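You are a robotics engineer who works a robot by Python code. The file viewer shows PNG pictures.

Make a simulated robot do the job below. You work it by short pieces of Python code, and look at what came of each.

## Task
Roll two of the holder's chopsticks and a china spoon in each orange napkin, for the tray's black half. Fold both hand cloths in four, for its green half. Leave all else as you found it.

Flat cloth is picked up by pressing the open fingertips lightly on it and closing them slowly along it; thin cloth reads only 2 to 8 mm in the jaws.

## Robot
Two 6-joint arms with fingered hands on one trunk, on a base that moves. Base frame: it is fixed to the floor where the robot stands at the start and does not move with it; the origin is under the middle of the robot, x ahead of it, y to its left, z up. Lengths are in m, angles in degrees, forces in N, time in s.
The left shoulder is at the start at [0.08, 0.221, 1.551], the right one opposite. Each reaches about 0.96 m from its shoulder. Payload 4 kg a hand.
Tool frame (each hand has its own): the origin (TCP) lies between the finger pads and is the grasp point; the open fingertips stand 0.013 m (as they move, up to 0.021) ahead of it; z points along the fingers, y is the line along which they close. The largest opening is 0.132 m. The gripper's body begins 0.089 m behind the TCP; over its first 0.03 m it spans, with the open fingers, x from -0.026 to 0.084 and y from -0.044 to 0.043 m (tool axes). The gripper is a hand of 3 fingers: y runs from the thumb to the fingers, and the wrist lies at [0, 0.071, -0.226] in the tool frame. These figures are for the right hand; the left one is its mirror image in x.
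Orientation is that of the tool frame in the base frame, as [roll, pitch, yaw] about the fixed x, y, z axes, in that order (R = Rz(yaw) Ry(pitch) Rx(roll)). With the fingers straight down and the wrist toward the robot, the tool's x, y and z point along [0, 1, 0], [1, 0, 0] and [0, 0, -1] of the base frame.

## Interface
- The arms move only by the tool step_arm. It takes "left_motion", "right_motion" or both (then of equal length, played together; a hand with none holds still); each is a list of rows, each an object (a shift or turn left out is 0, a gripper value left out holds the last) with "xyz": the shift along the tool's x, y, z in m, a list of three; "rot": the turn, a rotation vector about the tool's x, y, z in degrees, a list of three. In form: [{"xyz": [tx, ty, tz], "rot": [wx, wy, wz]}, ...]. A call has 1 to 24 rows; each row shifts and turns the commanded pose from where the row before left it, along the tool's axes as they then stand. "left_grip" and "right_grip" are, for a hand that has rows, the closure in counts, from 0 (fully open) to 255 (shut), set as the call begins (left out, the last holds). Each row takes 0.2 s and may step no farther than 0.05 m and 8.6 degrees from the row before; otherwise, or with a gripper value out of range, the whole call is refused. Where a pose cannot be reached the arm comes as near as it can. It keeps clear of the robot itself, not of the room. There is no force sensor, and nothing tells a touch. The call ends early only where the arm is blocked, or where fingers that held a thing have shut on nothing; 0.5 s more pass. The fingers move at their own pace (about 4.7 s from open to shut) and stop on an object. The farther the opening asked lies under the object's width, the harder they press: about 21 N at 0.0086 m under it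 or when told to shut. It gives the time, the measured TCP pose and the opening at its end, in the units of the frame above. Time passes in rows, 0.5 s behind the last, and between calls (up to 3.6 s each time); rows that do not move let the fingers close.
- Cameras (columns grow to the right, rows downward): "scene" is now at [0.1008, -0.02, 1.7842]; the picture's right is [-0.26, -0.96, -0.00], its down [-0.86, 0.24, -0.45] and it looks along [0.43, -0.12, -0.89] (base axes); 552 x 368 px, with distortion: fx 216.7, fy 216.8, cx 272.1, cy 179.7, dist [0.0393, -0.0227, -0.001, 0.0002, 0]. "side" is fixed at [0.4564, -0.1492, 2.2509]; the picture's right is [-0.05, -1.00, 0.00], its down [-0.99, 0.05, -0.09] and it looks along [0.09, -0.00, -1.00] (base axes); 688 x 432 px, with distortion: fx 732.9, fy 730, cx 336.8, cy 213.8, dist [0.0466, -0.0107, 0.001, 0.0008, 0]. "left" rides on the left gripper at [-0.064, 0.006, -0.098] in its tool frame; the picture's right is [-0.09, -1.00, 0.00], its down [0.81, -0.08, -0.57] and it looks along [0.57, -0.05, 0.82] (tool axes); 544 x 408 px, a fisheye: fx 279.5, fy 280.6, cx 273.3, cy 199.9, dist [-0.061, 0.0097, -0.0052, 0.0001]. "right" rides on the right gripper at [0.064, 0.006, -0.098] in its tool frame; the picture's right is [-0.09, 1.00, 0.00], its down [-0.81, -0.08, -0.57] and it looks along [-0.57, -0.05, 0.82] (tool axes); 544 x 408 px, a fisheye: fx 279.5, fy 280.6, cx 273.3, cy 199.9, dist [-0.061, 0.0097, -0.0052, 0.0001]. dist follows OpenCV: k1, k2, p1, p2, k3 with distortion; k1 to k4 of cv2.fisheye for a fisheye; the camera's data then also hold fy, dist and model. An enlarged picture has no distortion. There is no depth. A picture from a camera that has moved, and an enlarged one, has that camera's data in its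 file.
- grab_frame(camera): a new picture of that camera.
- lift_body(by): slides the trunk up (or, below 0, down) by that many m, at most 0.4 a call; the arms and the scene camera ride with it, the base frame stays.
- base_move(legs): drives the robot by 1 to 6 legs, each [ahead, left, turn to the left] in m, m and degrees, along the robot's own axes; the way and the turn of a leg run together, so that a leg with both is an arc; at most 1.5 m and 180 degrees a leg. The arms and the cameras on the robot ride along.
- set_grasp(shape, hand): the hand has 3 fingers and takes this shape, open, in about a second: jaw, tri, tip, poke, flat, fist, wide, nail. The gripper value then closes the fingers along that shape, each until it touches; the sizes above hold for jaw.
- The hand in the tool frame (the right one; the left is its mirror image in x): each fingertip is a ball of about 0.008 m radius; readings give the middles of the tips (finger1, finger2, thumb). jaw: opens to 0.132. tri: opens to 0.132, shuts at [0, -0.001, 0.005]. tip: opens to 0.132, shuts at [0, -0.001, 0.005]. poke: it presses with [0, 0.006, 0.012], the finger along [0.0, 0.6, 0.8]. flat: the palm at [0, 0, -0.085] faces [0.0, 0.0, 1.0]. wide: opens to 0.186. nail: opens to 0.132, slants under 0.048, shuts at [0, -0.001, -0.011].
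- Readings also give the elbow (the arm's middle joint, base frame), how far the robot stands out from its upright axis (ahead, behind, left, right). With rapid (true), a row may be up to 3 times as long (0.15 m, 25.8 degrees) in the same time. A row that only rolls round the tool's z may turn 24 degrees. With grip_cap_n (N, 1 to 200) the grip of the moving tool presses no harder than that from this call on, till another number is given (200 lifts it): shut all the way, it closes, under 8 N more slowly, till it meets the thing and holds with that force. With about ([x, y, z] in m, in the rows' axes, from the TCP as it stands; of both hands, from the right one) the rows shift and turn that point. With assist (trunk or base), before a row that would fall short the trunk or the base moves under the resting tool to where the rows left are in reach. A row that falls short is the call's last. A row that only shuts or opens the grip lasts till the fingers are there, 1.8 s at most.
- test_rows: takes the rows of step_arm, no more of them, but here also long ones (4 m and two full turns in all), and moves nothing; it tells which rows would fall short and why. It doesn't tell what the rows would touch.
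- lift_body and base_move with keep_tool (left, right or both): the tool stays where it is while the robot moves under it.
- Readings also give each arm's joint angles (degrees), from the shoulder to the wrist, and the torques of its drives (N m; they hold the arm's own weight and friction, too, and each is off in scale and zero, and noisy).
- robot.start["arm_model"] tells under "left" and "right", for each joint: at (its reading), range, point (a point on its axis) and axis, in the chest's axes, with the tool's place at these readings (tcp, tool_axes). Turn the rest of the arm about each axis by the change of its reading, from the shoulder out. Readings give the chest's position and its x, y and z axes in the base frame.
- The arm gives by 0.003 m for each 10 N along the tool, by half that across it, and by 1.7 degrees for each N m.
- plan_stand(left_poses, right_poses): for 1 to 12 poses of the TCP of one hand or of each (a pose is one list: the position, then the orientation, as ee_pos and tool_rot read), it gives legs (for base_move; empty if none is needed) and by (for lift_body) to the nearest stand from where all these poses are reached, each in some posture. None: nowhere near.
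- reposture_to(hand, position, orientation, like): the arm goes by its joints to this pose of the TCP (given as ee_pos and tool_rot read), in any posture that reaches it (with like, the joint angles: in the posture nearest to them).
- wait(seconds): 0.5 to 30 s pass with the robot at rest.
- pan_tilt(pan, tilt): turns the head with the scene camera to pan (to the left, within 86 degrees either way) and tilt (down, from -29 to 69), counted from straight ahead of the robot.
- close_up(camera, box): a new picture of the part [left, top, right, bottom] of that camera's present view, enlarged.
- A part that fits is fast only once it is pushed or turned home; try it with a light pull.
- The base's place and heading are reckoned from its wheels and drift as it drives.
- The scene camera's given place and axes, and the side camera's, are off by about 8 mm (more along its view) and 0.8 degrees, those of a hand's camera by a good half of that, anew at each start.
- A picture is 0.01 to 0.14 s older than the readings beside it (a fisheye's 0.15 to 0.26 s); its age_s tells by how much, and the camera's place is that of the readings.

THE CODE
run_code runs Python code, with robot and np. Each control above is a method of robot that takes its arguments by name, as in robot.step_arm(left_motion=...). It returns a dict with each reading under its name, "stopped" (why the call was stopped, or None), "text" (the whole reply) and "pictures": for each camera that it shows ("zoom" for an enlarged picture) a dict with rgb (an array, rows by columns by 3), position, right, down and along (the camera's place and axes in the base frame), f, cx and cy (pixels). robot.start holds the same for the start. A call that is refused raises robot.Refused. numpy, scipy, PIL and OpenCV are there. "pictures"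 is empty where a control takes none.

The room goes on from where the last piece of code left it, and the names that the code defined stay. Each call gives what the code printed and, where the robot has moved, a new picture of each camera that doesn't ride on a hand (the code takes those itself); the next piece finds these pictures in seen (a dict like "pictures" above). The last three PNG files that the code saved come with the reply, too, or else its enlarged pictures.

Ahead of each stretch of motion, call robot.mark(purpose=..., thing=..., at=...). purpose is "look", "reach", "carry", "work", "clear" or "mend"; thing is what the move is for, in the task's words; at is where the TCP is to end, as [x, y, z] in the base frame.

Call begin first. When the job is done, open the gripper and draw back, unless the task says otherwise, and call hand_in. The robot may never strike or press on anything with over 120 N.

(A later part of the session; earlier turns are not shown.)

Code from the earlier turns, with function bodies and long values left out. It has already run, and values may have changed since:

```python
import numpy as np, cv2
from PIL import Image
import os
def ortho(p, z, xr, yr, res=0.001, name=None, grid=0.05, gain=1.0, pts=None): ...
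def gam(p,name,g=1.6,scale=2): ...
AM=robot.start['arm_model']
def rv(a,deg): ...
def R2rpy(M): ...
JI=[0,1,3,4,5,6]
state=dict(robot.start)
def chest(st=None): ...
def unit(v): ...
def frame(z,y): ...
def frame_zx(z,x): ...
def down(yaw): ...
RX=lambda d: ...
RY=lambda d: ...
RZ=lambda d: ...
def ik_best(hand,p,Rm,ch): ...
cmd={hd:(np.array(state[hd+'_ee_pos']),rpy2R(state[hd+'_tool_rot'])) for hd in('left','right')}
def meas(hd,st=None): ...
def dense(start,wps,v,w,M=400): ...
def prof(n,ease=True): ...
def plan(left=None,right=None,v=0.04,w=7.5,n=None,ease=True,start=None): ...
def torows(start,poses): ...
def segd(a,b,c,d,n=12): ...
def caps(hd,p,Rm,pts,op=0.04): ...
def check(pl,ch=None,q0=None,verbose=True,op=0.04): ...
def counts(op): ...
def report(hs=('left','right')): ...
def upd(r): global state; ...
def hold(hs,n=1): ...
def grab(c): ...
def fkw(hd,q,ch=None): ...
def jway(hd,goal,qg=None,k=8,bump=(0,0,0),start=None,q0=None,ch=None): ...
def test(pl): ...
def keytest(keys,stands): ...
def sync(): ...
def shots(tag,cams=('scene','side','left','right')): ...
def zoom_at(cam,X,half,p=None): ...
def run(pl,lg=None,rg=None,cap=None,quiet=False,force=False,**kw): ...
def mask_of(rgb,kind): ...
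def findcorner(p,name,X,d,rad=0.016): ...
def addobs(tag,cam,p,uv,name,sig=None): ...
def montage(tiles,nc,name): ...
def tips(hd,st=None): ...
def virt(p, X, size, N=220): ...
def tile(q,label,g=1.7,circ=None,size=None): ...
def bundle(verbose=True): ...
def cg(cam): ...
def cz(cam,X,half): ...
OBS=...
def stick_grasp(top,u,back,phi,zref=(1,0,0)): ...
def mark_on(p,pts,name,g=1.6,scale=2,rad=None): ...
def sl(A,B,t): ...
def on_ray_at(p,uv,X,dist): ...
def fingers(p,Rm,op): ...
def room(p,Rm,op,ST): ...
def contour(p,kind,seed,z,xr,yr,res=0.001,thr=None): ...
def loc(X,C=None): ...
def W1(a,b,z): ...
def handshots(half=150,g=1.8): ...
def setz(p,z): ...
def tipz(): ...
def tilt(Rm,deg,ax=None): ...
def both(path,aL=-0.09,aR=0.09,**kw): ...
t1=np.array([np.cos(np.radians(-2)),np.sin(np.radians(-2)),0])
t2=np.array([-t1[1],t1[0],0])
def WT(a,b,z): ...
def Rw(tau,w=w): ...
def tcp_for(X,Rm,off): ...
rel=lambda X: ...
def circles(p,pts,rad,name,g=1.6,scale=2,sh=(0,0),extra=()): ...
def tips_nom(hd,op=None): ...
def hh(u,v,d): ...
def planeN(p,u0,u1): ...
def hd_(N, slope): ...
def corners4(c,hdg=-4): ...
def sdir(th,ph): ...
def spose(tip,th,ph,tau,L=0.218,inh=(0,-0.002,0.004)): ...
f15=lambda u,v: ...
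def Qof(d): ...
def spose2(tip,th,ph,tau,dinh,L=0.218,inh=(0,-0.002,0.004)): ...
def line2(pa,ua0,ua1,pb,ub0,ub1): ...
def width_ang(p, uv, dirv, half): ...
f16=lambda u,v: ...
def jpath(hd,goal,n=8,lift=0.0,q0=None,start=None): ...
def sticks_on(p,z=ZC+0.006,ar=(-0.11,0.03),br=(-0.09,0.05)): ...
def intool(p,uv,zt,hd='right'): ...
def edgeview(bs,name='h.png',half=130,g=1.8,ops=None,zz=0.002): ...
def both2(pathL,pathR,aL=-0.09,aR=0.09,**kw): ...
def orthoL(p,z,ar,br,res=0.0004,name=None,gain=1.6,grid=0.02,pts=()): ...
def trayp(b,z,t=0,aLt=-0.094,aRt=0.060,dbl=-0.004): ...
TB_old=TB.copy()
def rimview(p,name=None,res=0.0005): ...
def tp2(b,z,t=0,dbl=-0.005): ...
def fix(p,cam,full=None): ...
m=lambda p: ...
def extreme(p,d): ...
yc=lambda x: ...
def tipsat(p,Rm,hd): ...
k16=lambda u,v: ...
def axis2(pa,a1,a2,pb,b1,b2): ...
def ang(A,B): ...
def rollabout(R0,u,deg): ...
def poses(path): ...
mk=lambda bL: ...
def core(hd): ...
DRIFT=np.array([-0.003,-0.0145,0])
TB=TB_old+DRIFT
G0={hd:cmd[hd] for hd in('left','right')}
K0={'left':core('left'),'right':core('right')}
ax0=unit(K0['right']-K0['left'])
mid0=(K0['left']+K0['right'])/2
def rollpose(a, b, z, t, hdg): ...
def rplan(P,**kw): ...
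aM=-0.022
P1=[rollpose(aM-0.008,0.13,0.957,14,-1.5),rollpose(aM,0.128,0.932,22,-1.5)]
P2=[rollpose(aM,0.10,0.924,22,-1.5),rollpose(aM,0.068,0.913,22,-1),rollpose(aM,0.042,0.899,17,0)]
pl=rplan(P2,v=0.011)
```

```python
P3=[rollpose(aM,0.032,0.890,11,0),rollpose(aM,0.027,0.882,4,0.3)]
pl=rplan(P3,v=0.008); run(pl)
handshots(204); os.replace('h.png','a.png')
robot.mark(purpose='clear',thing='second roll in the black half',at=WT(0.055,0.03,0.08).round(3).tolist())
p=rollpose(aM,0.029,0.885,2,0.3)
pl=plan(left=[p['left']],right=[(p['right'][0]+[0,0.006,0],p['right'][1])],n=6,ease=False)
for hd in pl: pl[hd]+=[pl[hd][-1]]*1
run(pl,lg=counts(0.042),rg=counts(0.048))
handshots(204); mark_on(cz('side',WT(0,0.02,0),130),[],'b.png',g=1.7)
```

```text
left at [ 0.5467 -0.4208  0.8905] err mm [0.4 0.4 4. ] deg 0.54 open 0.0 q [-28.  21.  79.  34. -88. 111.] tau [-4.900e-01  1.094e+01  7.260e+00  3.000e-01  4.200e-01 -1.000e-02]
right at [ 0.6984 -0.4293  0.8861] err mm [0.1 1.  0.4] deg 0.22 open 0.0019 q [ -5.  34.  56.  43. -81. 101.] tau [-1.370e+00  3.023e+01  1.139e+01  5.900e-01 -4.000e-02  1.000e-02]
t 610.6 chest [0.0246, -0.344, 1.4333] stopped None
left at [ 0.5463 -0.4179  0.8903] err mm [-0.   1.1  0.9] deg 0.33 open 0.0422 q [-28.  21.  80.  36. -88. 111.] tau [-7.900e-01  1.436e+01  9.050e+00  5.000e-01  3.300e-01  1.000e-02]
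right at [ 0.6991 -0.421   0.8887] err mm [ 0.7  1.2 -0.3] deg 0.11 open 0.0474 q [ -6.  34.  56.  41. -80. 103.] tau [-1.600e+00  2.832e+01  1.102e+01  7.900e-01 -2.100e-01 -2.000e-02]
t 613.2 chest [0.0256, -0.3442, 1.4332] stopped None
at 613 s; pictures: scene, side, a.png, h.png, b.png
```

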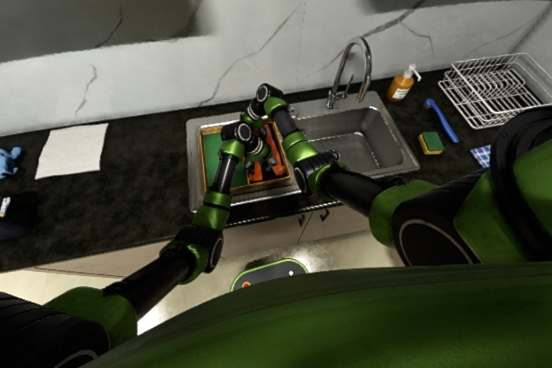

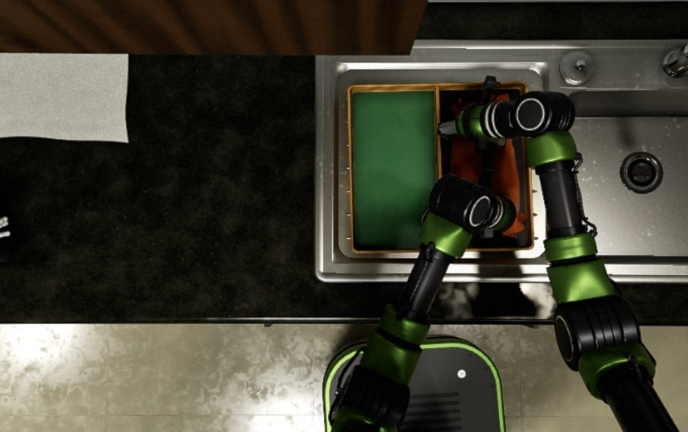

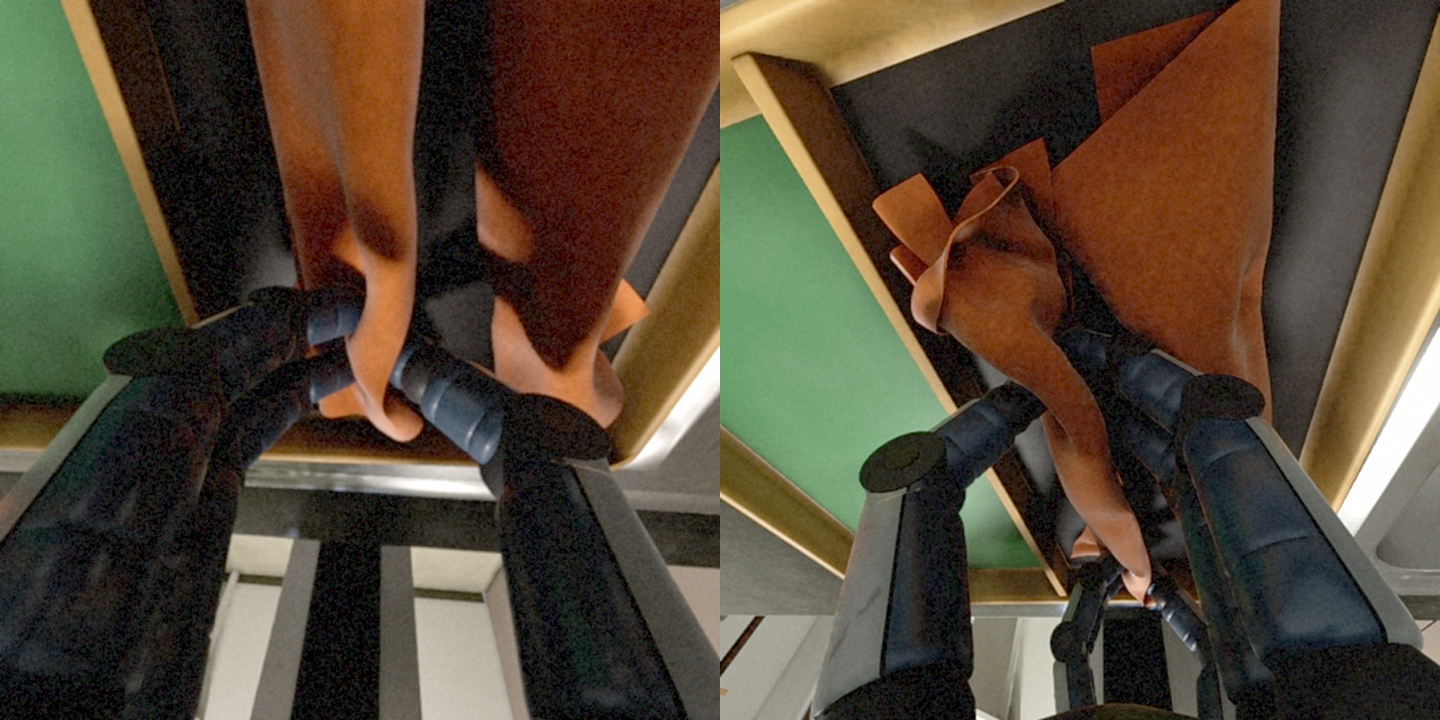

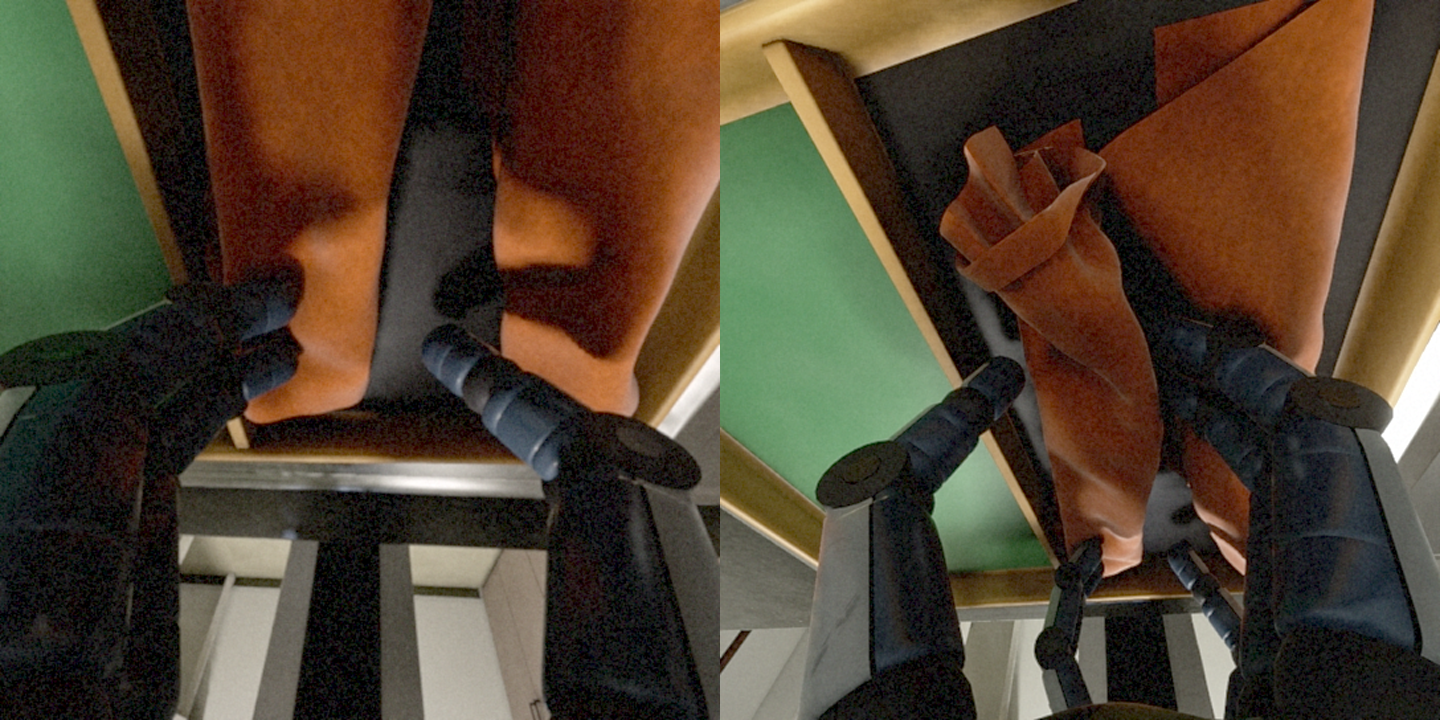

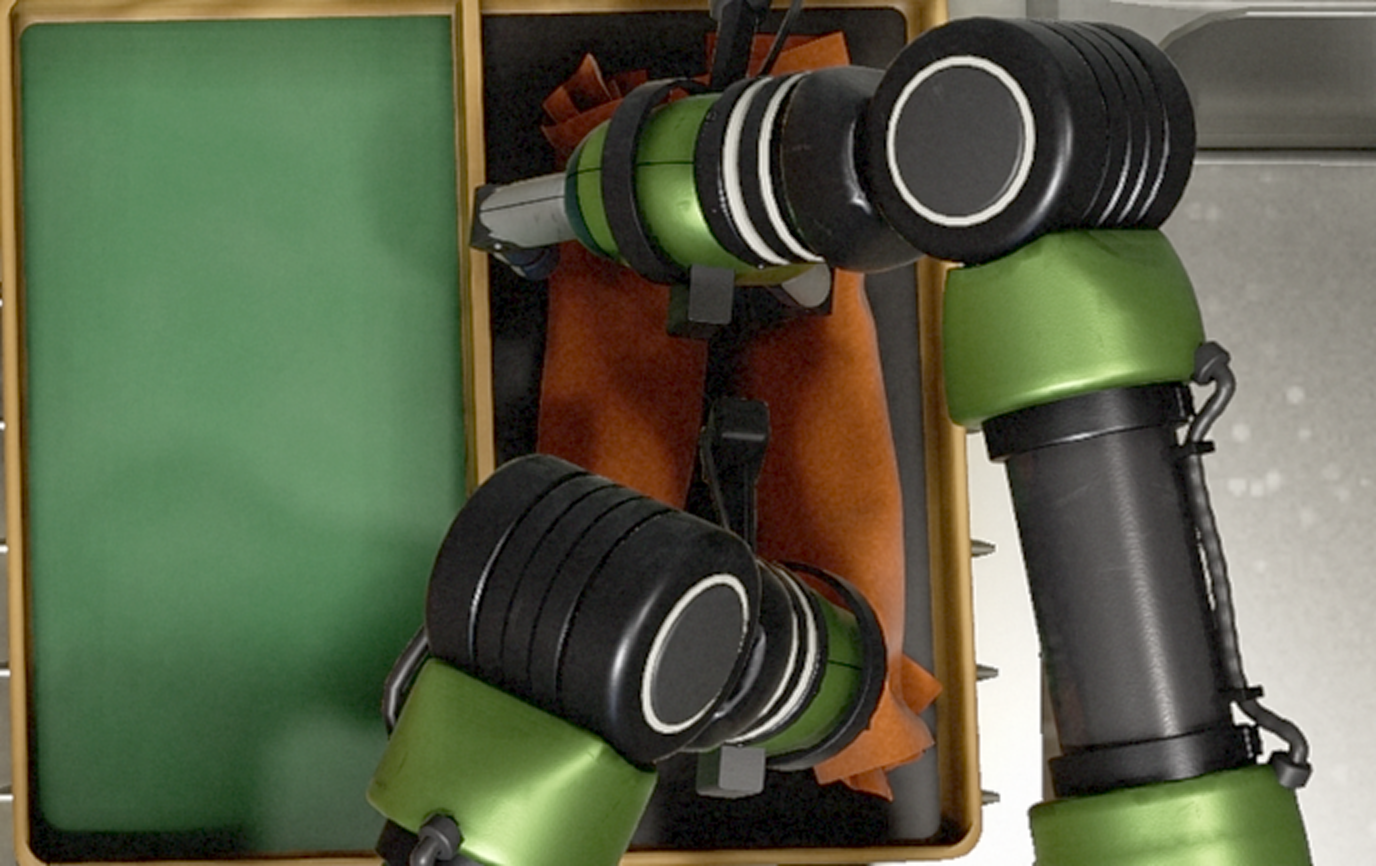

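```python
print({k:v for k,v in state.items() if 'stand' in k or 'robot' in k or 'trunk' in k or 'head' in k})
print(AM['left']['range'])
for k in OBS: a,b,r=OBS[k]; 
OBS_old={k:v for k,v in OBS.items()}
Wc=np.array([[0.732,0.232,0],[0.755,0.484,0],[0.9845,0.214,0],[1.006,0.466,0]])+DRIFT
mR=(Wc[0]+Wc[2])/2; mL=(Wc[1]+Wc[3])/2; u=unit(mL-mR); hw=np.degrees(np.arctan2(u[1],u[0]))-90; print(mR,mL,hw)
gL=setz(mL-u*0.042,0.877); gR=setz(mR+u*0.042,0.877); Rw=down(180+hw)
cp,cR=chest()
for yb in(0.22,0.28,0.34):
  for tz in(-0.22,-0.28,-0.34):
    ch=(np.array([0.043+0.052*(yb-0.02),yb,1.5502+tz]),cR)
    out=[]
    for hd,g in(('left',gL),('right',gR)):
        q,ep,er,pts=ik_best(hd,g,Rw,ch); out.append((round(ep,4),q[JI].round().tolist(),pts[3].round(2).tolist()))
    print(yb,tz,out)
```

```text
{'trunk travel left (down, up)': [-0.686, 0.154], 'robot x, y, heading': [0.0207, -0.3454, 0.5], 'stands out': [0.77, 0.29, 0.32, 0.3], 'head pan, tilt': [-15.3, 63.1]}
[[-107.0, 107.0], [-66.0, 124.0], [0.0, 0.0], [2.0, 147.0], [-164.0, 164.0], [-115.0, 115.0], [-172.0, 172.0]]
[0.85525 0.2085  0.     ] [0.8775 0.4605 0.    ] -5.045768813138537
0.22 -0.22 [(np.float64(0.005), [-2.0, 58.0, 29.0, 3.0, -47.0, 172.0], [0.57, 0.43, 1.12]), (np.float64(0.0241), [-21.0, 71.0, 2.0, -25.0, -39.0, -140.0], [0.56, 0.17, 1.18])]
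0.22 -0.28 [(np.float64(0.0062), [-2.0, 56.0, 42.0, 3.0, -58.0, 172.0], [0.57, 0.43, 1.07]), (np.float64(0.0056), [-21.0, 68.0, 18.0, -21.0, -51.0, -146.0], [0.57, 0.17, 1.12])]
0.22 -0.34 [(np.float64(0.0068), [-2.0, 58.0, 49.0, 2.0, -67.0, 172.0], [0.58, 0.43, 1.04]), (np.float64(0.0), [-21.0, 68.0, 27.0, -19.0, -60.0, -149.0], [0.57, 0.17, 1.08])]
0.28 -0.22 [(np.float64(0.0093), [-7.0, 58.0, 28.0, -1.0, -46.0, -172.0], [0.57, 0.45, 1.12]), (np.float64(0.0002), [-16.0, 66.0, 12.0, -21.0, -42.0, -147.0], [0.57, 0.19, 1.15])]
0.28 -0.28 [(np.float64(0.0098), [-7.0, 56.0, 41.0, -1.0, -58.0, -172.0], [0.57, 0.45, 1.07]), (np.float64(0.0), [-16.0, 59.0, 37.0, -16.0, -58.0, -154.0], [0.57, 0.19, 1.08])]
0.28 -0.34 [(np.float64(0.0101), [-7.0, 58.0, 48.0, -1.0, -66.0, -172.0], [0.58, 0.45, 1.04]), (np.float64(0.0), [-16.0, 60.0, 44.0, -15.0, -67.0, -157.0], [0.57, 0.19, 1.05])]
0.34 -0.22 [(np.float64(0.0), [-12.0, 63.0, 17.0, -7.0, -41.0, -170.0], [0.58, 0.47, 1.14]), (np.float64(0.0), [-12.0, 54.0, 37.0, -14.0, -52.0, -159.0], [0.56, 0.21, 1.1])]
0.34 -0.28 [(np.float64(0.0001), [-12.0, 58.0, 37.0, -5.0, -56.0, -172.0], [0.58, 0.47, 1.08]), (np.float64(0.0), [-12.0, 53.0, 47.0, -12.0, -62.0, -161.0], [0.56, 0.21, 1.06])]
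0.34 -0.34 [(np.float64(0.0015), [-12.0, 60.0, 45.0, -5.0, -65.0, -172.0], [0.58, 0.47, 1.04]), (np.float64(0.0), [-12.0, 56.0, 53.0, -11.0, -70.0, -163.0], [0.57, 0.21, 1.03])]
at 613 s; pictures: none, as the robot has not moved
```

```python
sync(); pL,pR=cmd['left'][0],cmd['right'][0]; QL,QR=cmd['left'][1],cmd['right'][1]
wl=[(pL+[0,0.001,0.015],QL),(pL+[0,0.004,0.05],QL),([0.57,-0.33,0.98],down(100)),([0.63,-0.17,0.98],down(128))]
wr=[(pR+[0,0.002,0.015],QR),(pR+[0,0.002,0.05],QR),([0.68,-0.46,0.98],down(-98)),([0.62,-0.48,0.985],down(-95))]
pl=plan(left=wl,right=wr,n=13); check(pl,op=0.06)
for i,(a,b) in enumerate(zip(pl['left'],pl['right'])): print(i,a[0].round(3),b[0].round(3))
```

```text
left 13 rows; ik err 0.0000 0.0 qmin [-28.  18.  81.  31. -95. 111.] qmax [  1.  22.  99.  36. -89. 134.] end [  1.  20.  96.  31. -89. 134.] dq 4.0
   near: {}
right 13 rows; ik err 0.0000 0.0 qmin [  -6.   24.   56.   40. -104.  103.] qmax [ -1.  35.  91.  41. -81. 111.] end [  -1.   24.   91.   41. -104.  111.] dq 4.0
   near: {}
   arm-arm 0.021 ('cam', 'palm', 2)
0 [ 0.546 -0.417  0.904] [ 0.699 -0.42   0.896]
1 [ 0.546 -0.415  0.929] [ 0.699 -0.419  0.909]
2 [ 0.547 -0.408  0.951] [ 0.699 -0.419  0.925]
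3 [ 0.553 -0.386  0.966] [ 0.699 -0.419  0.941]
4 [ 0.561 -0.359  0.976] [ 0.697 -0.427  0.955]
5 [ 0.569 -0.332  0.98 ] [ 0.692 -0.438  0.966]
6 [ 0.579 -0.304  0.98 ] [ 0.687 -0.45   0.975]
7 [ 0.588 -0.276  0.98 ] [ 0.678 -0.462  0.981]
8 [ 0.599 -0.248  0.98 ] [ 0.664 -0.469  0.983]
9 [ 0.609 -0.221  0.98 ] [ 0.649 -0.475  0.984]
10 [ 0.619 -0.196  0.98 ] [ 0.635 -0.478  0.985]
11 [ 0.627 -0.178  0.98 ] [ 0.625 -0.479  0.985]
12 [ 0.63 -0.17  0.98] [ 0.62  -0.48   0.985]
at 613 s; pictures: none, as the robot has not moved
```

```python
run(pl)
zs=cz('side',WT(0,0.0,0),100); gam(zs,'a.png',1.6,2); gam(cz('scene',WT(0,0.0,0),45),'b.png',1.6,2); gam(cz('scene',WT(-0.11,0.0,0.01),20),'c.png',1.8,2)
```

```text
left at [ 0.6293 -0.169   0.9785] err mm [-0.7  1.  -1.5] deg 0.61 open 0.0422 q [  1.  19.  96.  31. -89. 134.] tau [-1.28 13.89  9.67  0.38  0.47  0.13]
right at [ 0.6194 -0.4795  0.9852] err mm [-0.6  0.5  0.2] deg 0.22 open 0.0474 q [  -1.   23.   92.   41. -104.  111.] tau [-1.82 24.23 10.37  0.6  -0.19 -0.11]
t 616.9 chest [0.0254, -0.3435, 1.4332] stopped None
at 617 s; pictures: scene, side, a.png, b.png, c.png
```

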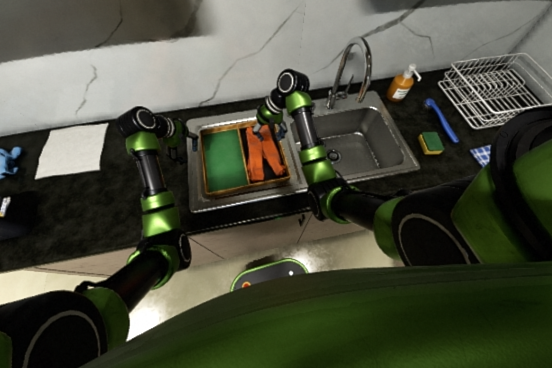

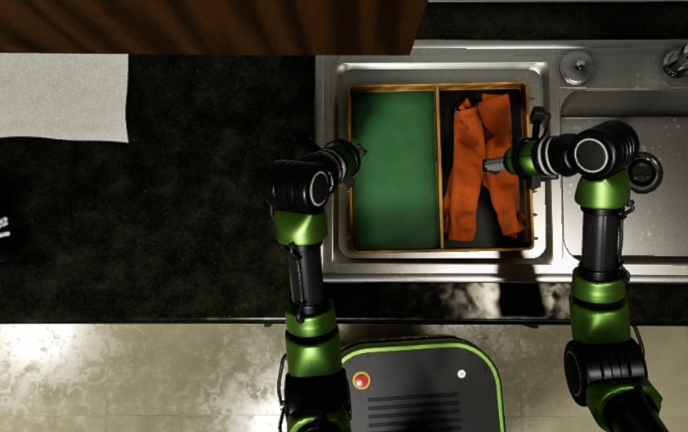

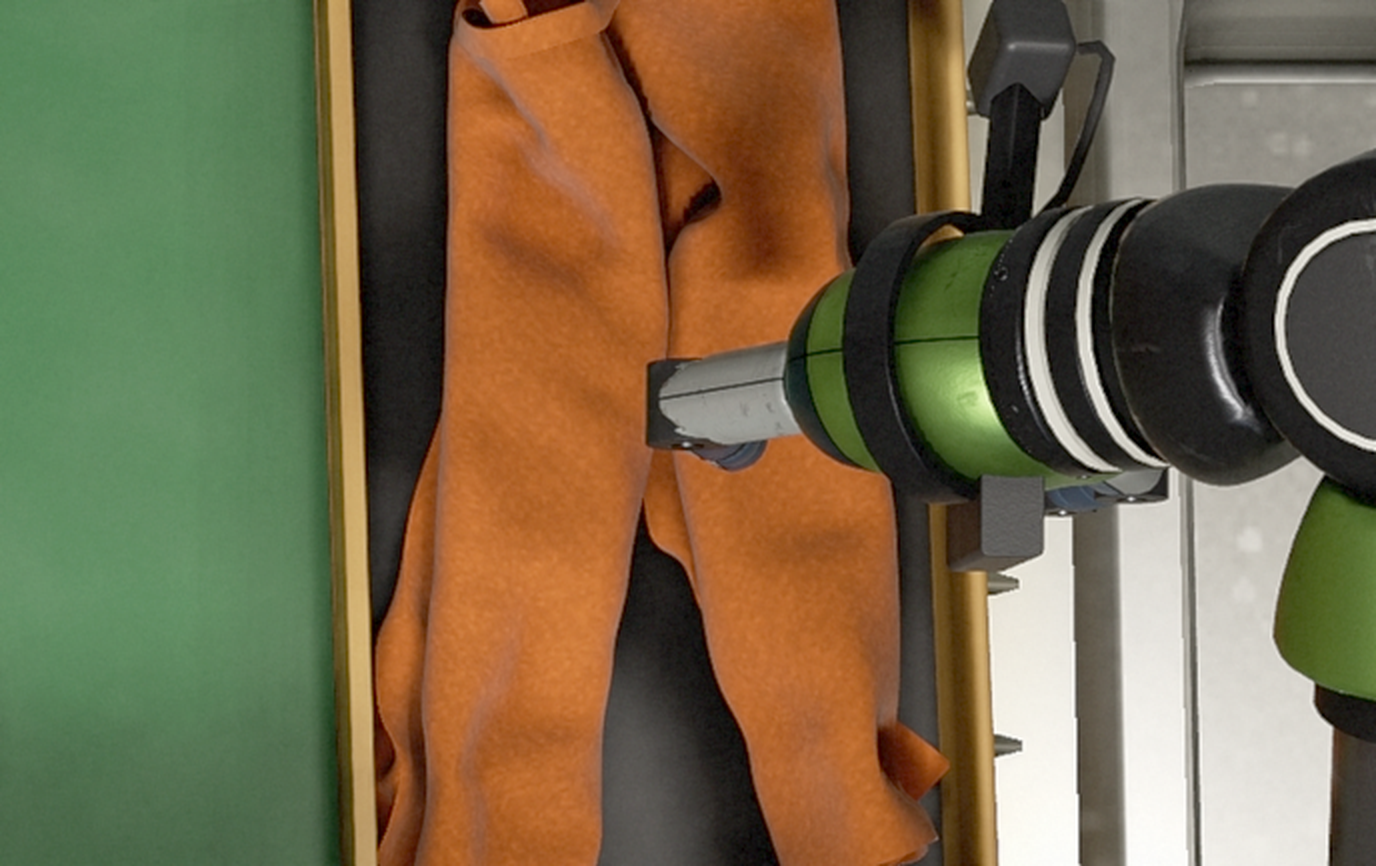

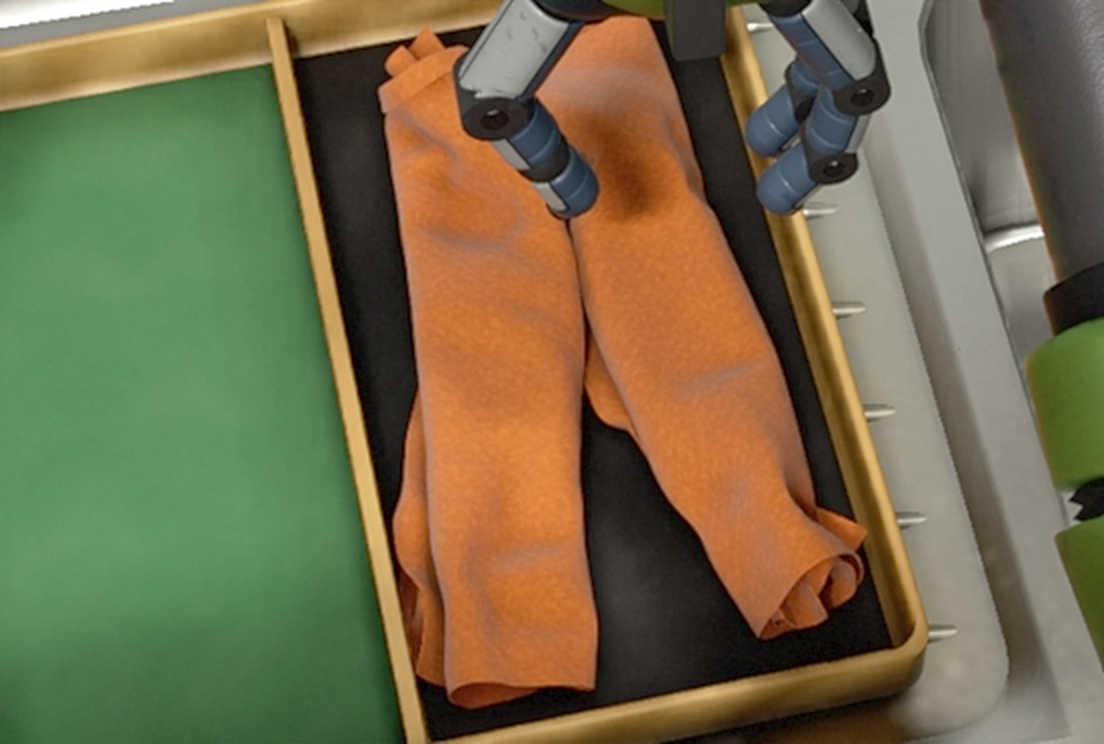

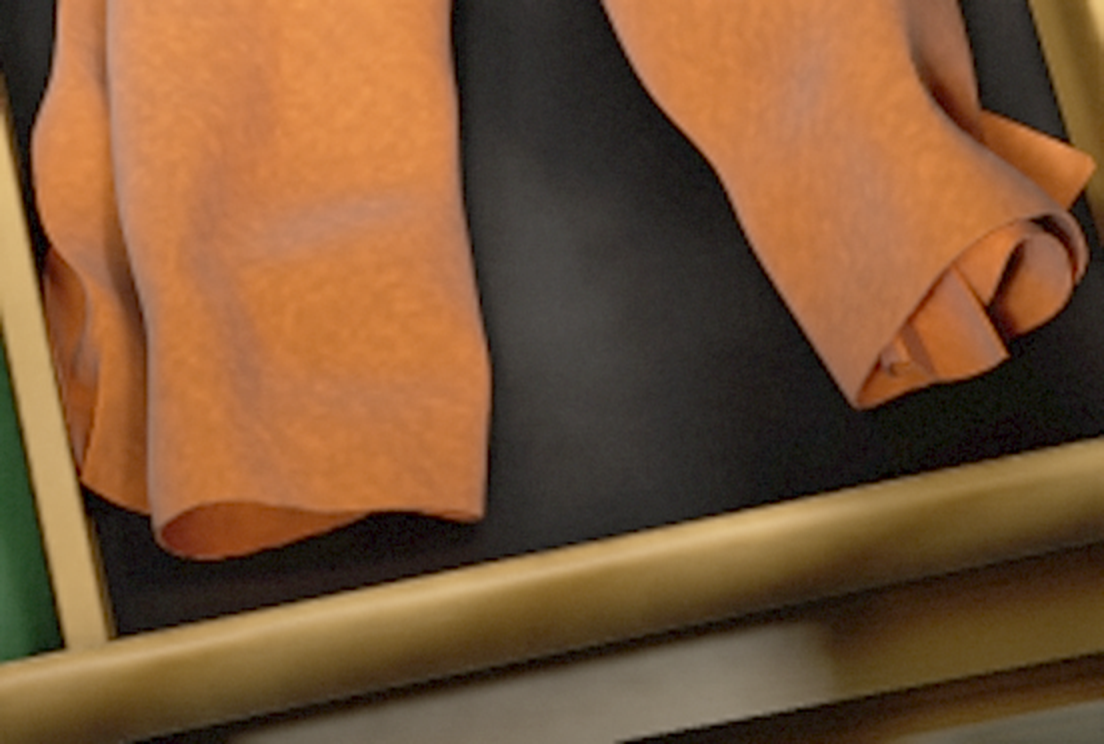

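```python
robot.mark(purpose='reach',thing='white hand cloth',at=[0.785,0.275,0.88])
r=upd(robot.base_move(legs=[[0.024,0.41,-0.5]])); print(r['stopped'], state['robot x, y, heading']); sync(); report()
pc=cz('scene',WT(0,0.08,0),90); psd=cz('side',WT(0,0.08,0),140)
Image.fromarray(np.hstack([rimview(pc),rimview(psd)])).save('a.png')
XW=np.array([0.86,0.34,0.866])
zs=cz('side',[0.78,0.3,0.866],130); zc=cz('scene',XW,60)
Image.fromarray(np.hstack([ortho(p,0.866,(0.68,1.04),(0.16,0.54),res=0.0005,gain=1.3,grid=0.02) for p in(zc,zs)])).save('b.png')
zb=cz('scene',[0.88,0.65,0.87],40); gam(zb,'c.png',1.4,2)
```

```text
None [0.048, 0.0717, -0.5]
left at [0.659  0.2365 0.9789] err mm [0. 0. 0.] deg 0.00 open 0.0422 q [  1.  19.  97.  31. -89. 134.] tau [-0.95 13.56  8.63  0.38  0.46  0.04]
right at [ 0.6451 -0.0735  0.9847] err mm [0. 0. 0.] deg 0.00 open 0.0474 q [  -1.   23.   92.   41. -105.  111.] tau [-2.090e+00  2.449e+01  1.017e+01  6.200e-01 -9.000e-02 -1.000e-02]
t 619.7 chest [0.053, 0.0694, 1.4332] stopped None
at 620 s; pictures: scene, side, a.png, b.png, c.png
```

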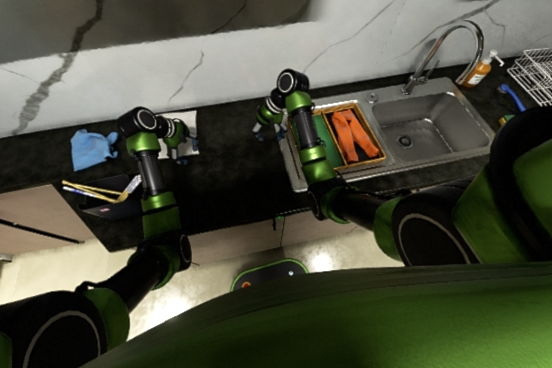

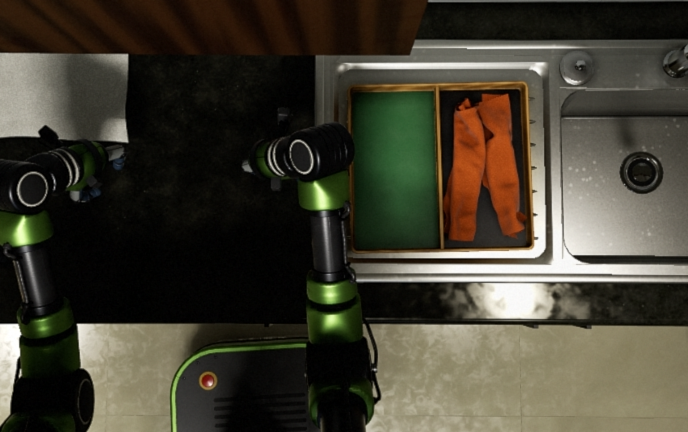

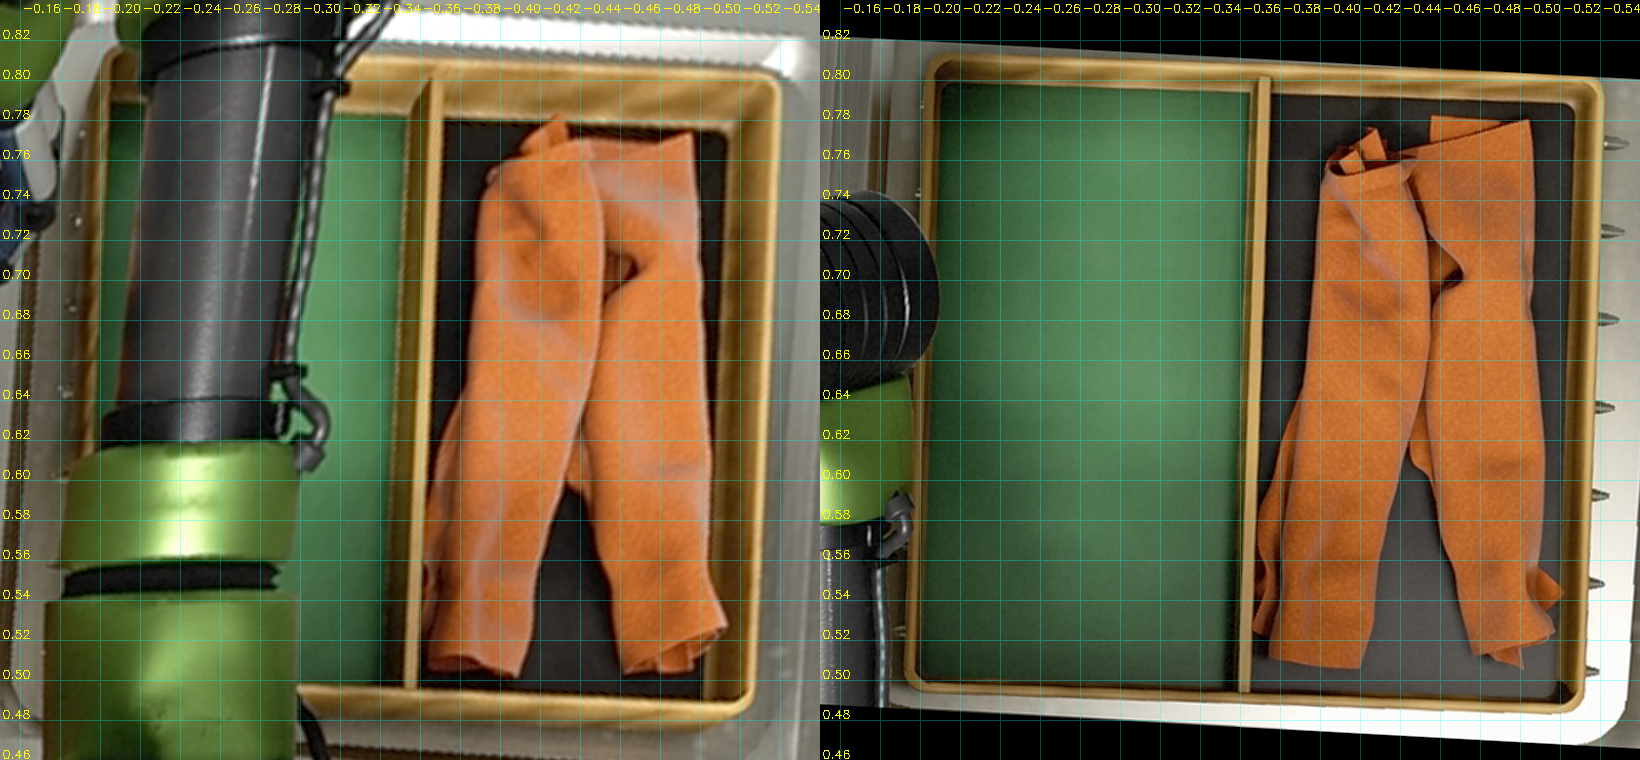

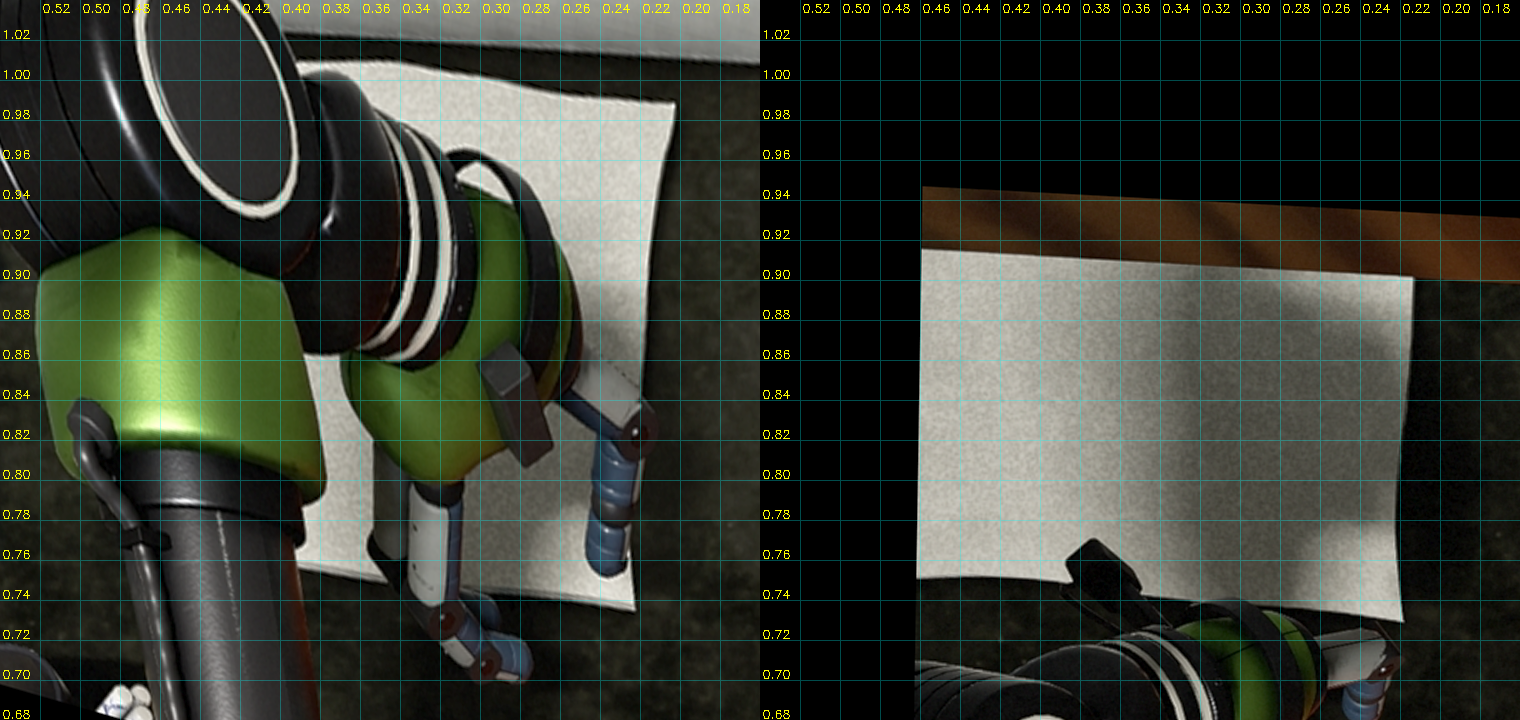

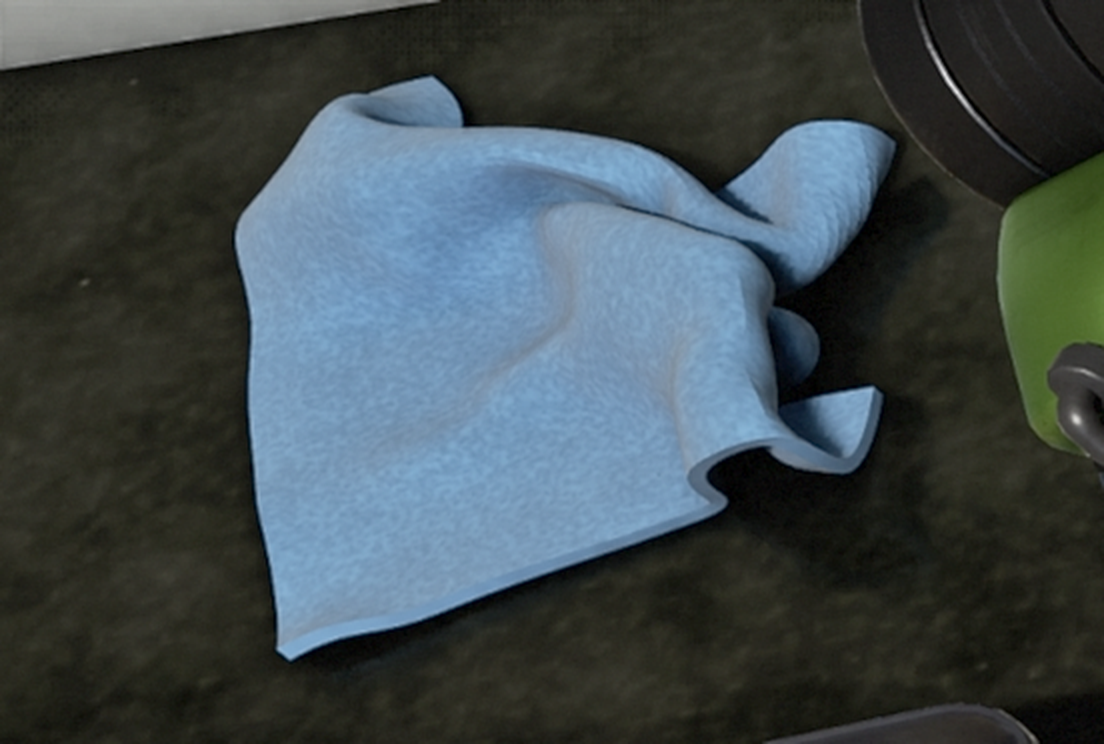

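```python
DRIFT=np.array([0.0,-0.0105,0]); TB=TB_old+DRIFT
OBS={k:(a+DRIFT,b+DRIFT,r) for k,(a,b,r) in OBS_old.items()}
hw=-4.6; ex=np.array([np.cos(np.radians(hw)),np.sin(np.radians(hw)),0]); ey=np.array([-ex[1],ex[0],0])
cW=np.array([0.733,0.223,0]); gW=cW+0.054*ex+0.052*ey; Rd=down(130.4)
pl=plan(left=[(setz(gW+[-0.03,-0.008,0],0.93),Rd),(setz(gW,0.895),Rd),(setz(gW,0.886),Rd)],n=8); check(pl,op=0.08)
pl2=plan(left=[(setz(gW+[-0.235,-0.248,0],0.877),Rd)],start={'left':(setz(gW,0.877),Rd)},v=0.03); check(pl2,op=0.08)
run(pl,lg=counts(0.078))
print(state['left_fingertips'],tipz())
p=cg('left'); mark_on(p,[setz(t,0.866) for t in tips('left')],'a.png',g=1.3)
```

```text
left 8 rows; ik err 0.0000 0.0 qmin [  1.  21.  43.  31. -88. 117.] qmax [  4.  42.  93.  35. -63. 133.] end [  4.  42.  43.  35. -63. 117.] dq 10.0
   near: {}
left 14 rows; ik err 0.0000 0.0 qmin [-29.   9.  45.  14. -67. 118.] qmax [  3.  40.  93.  35. -63. 158.] end [-29.   9.  93.  14. -64. 158.] dq 7.0
   near: {}
left at [0.7911 0.2728 0.8854] err mm [ 0.1  2.3 -0.6] deg 0.17 open 0.0772 q [  4.  40.  46.  35. -64. 118.] tau [-1.12 19.69  8.85  0.47  0.4   0.04]
t 621.9 chest [0.0537, 0.0726, 1.4332] stopped None
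[[-0.0126, 0.0465, 0.0041], [0.0117, 0.0464, 0.0051], [0.0005, -0.0476, 0.0037]] [[0.8732, 0.8722, 0.8738], [0.9709, 0.9722, 0.9726]]
at 622 s; pictures: scene, side, a.png
```

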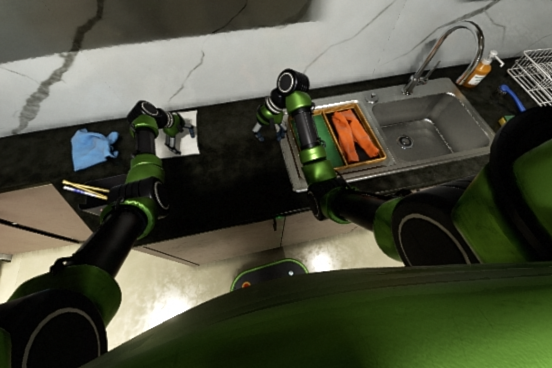

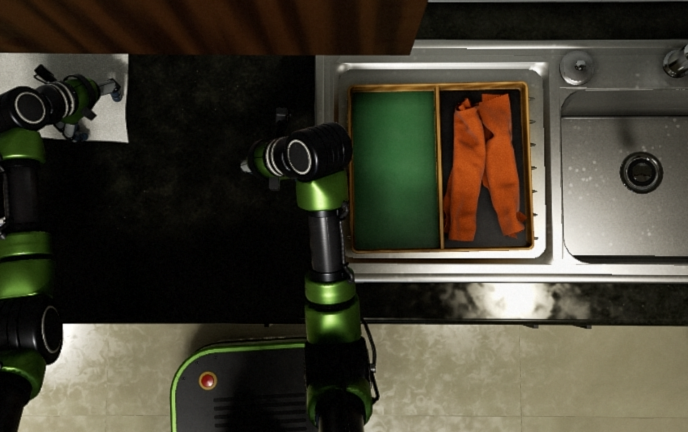

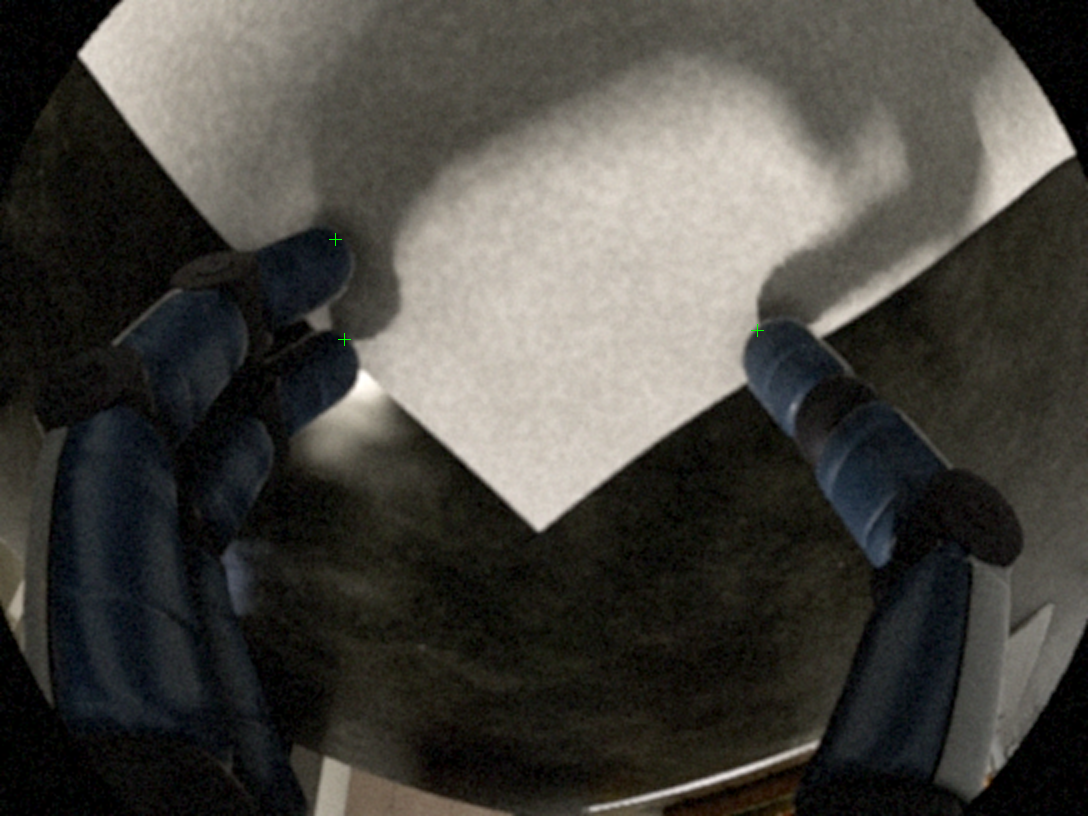

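```python
gW=gW+0.006*ex+0.003*ey
Rd2=rv(Rd[:,0],-0.0)@Rd
pl=plan(left=[(setz(gW,0.880),Rd),(setz(gW,0.8758),Rd)],n=3); run(pl)
print(state['left_fingertips'],tipz())
p=cg('left'); mark_on(p,[setz(t,0.866) for t in tips('left')],'a.png',g=1.3)
```

```text
left at [0.7984 0.2751 0.8775] err mm [1.2 2.1 1.7] deg 0.22 open 0.0775 q [  4.  43.  39.  36. -61. 115.] tau [-0.87 18.62  7.41  0.19  0.56 -0.14]
t 623.0 chest [0.0527, 0.0722, 1.4333] stopped None
[[-0.012, 0.0469, 0.0054], [0.0117, 0.0464, 0.0051], [0.0005, -0.0476, 0.0037]] [[0.8641, 0.8644, 0.8658], [0.971, 0.9724, 0.9729]]
at 623 s; pictures: scene, side, a.png
```

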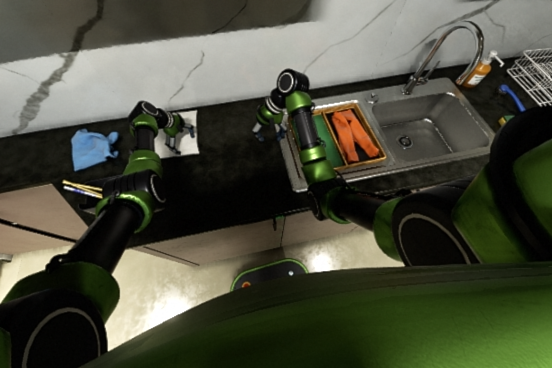

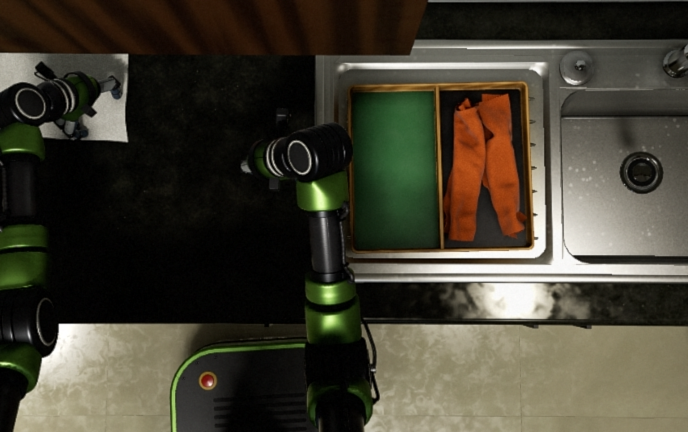

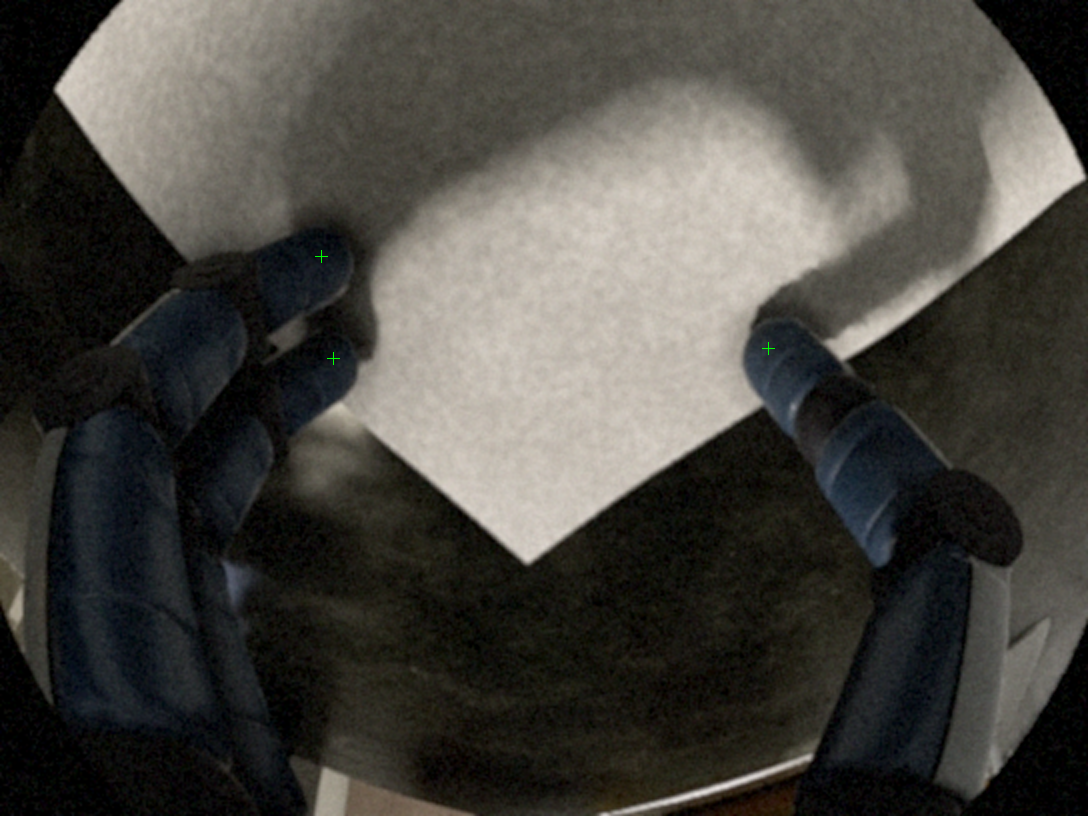

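```python
Rd2=Rd@rv([1,0,0],-0.7)
gE=setz(gW+[-0.237,-0.248,0],0.8755)
robot.mark(purpose='carry',thing='white hand cloth, slid to the free counter',at=gE.round(3).tolist())
g0=setz(gW,0.8755)
pl=plan(left=[(g0+(gE-g0)*0.02,Rd2),(gE,Rd2)],v=0.026); pl['right']=[cmd['right']]*len(pl['left']); check(pl,op=0.08); del pl['right']
run(pl); print(tipz())
XW=np.array([0.635,0.09,0.865])
zs=cz('side',XW,140); zc=cz('scene',XW,80)
Image.fromarray(np.hstack([ortho(p,0.865,(0.46,0.82),(-0.10,0.28),res=0.0005,gain=1.3,grid=0.02) for p in(zc,zs)])).save('a.png')
```

```text
left 16 rows; ik err 0.0000 0.0 qmin [-29.  10.  40.  14. -67. 117.] qmax [  3.  43.  92.  35. -61. 158.] end [-29.  10.  92.  14. -65. 158.] dq 7.0
   near: {}
right 16 rows; ik err 0.0000 0.0 qmin [  -1.   23.   91.   41. -104.  110.] qmax [  -1.   23.   91.   41. -104.  110.] end [  -1.   23.   91.   41. -104.  110.] dq 0.0
   near: {}
   arm-arm 0.036 ('palm', 'thumb', 13)
left at [0.5619 0.0271 0.8771] err mm [1.7 2.1 1.6] deg 0.32 open 0.0766 q [-28.   9.  93.  14. -65. 158.] tau [-1.42  9.29  8.71  0.48  0.35  0.14]
t 626.8 chest [0.0524, 0.072, 1.4332] stopped None
[[0.864, 0.8643, 0.8651], [0.9708, 0.9722, 0.9727]]
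at 627 s; pictures: scene, side, a.png
```

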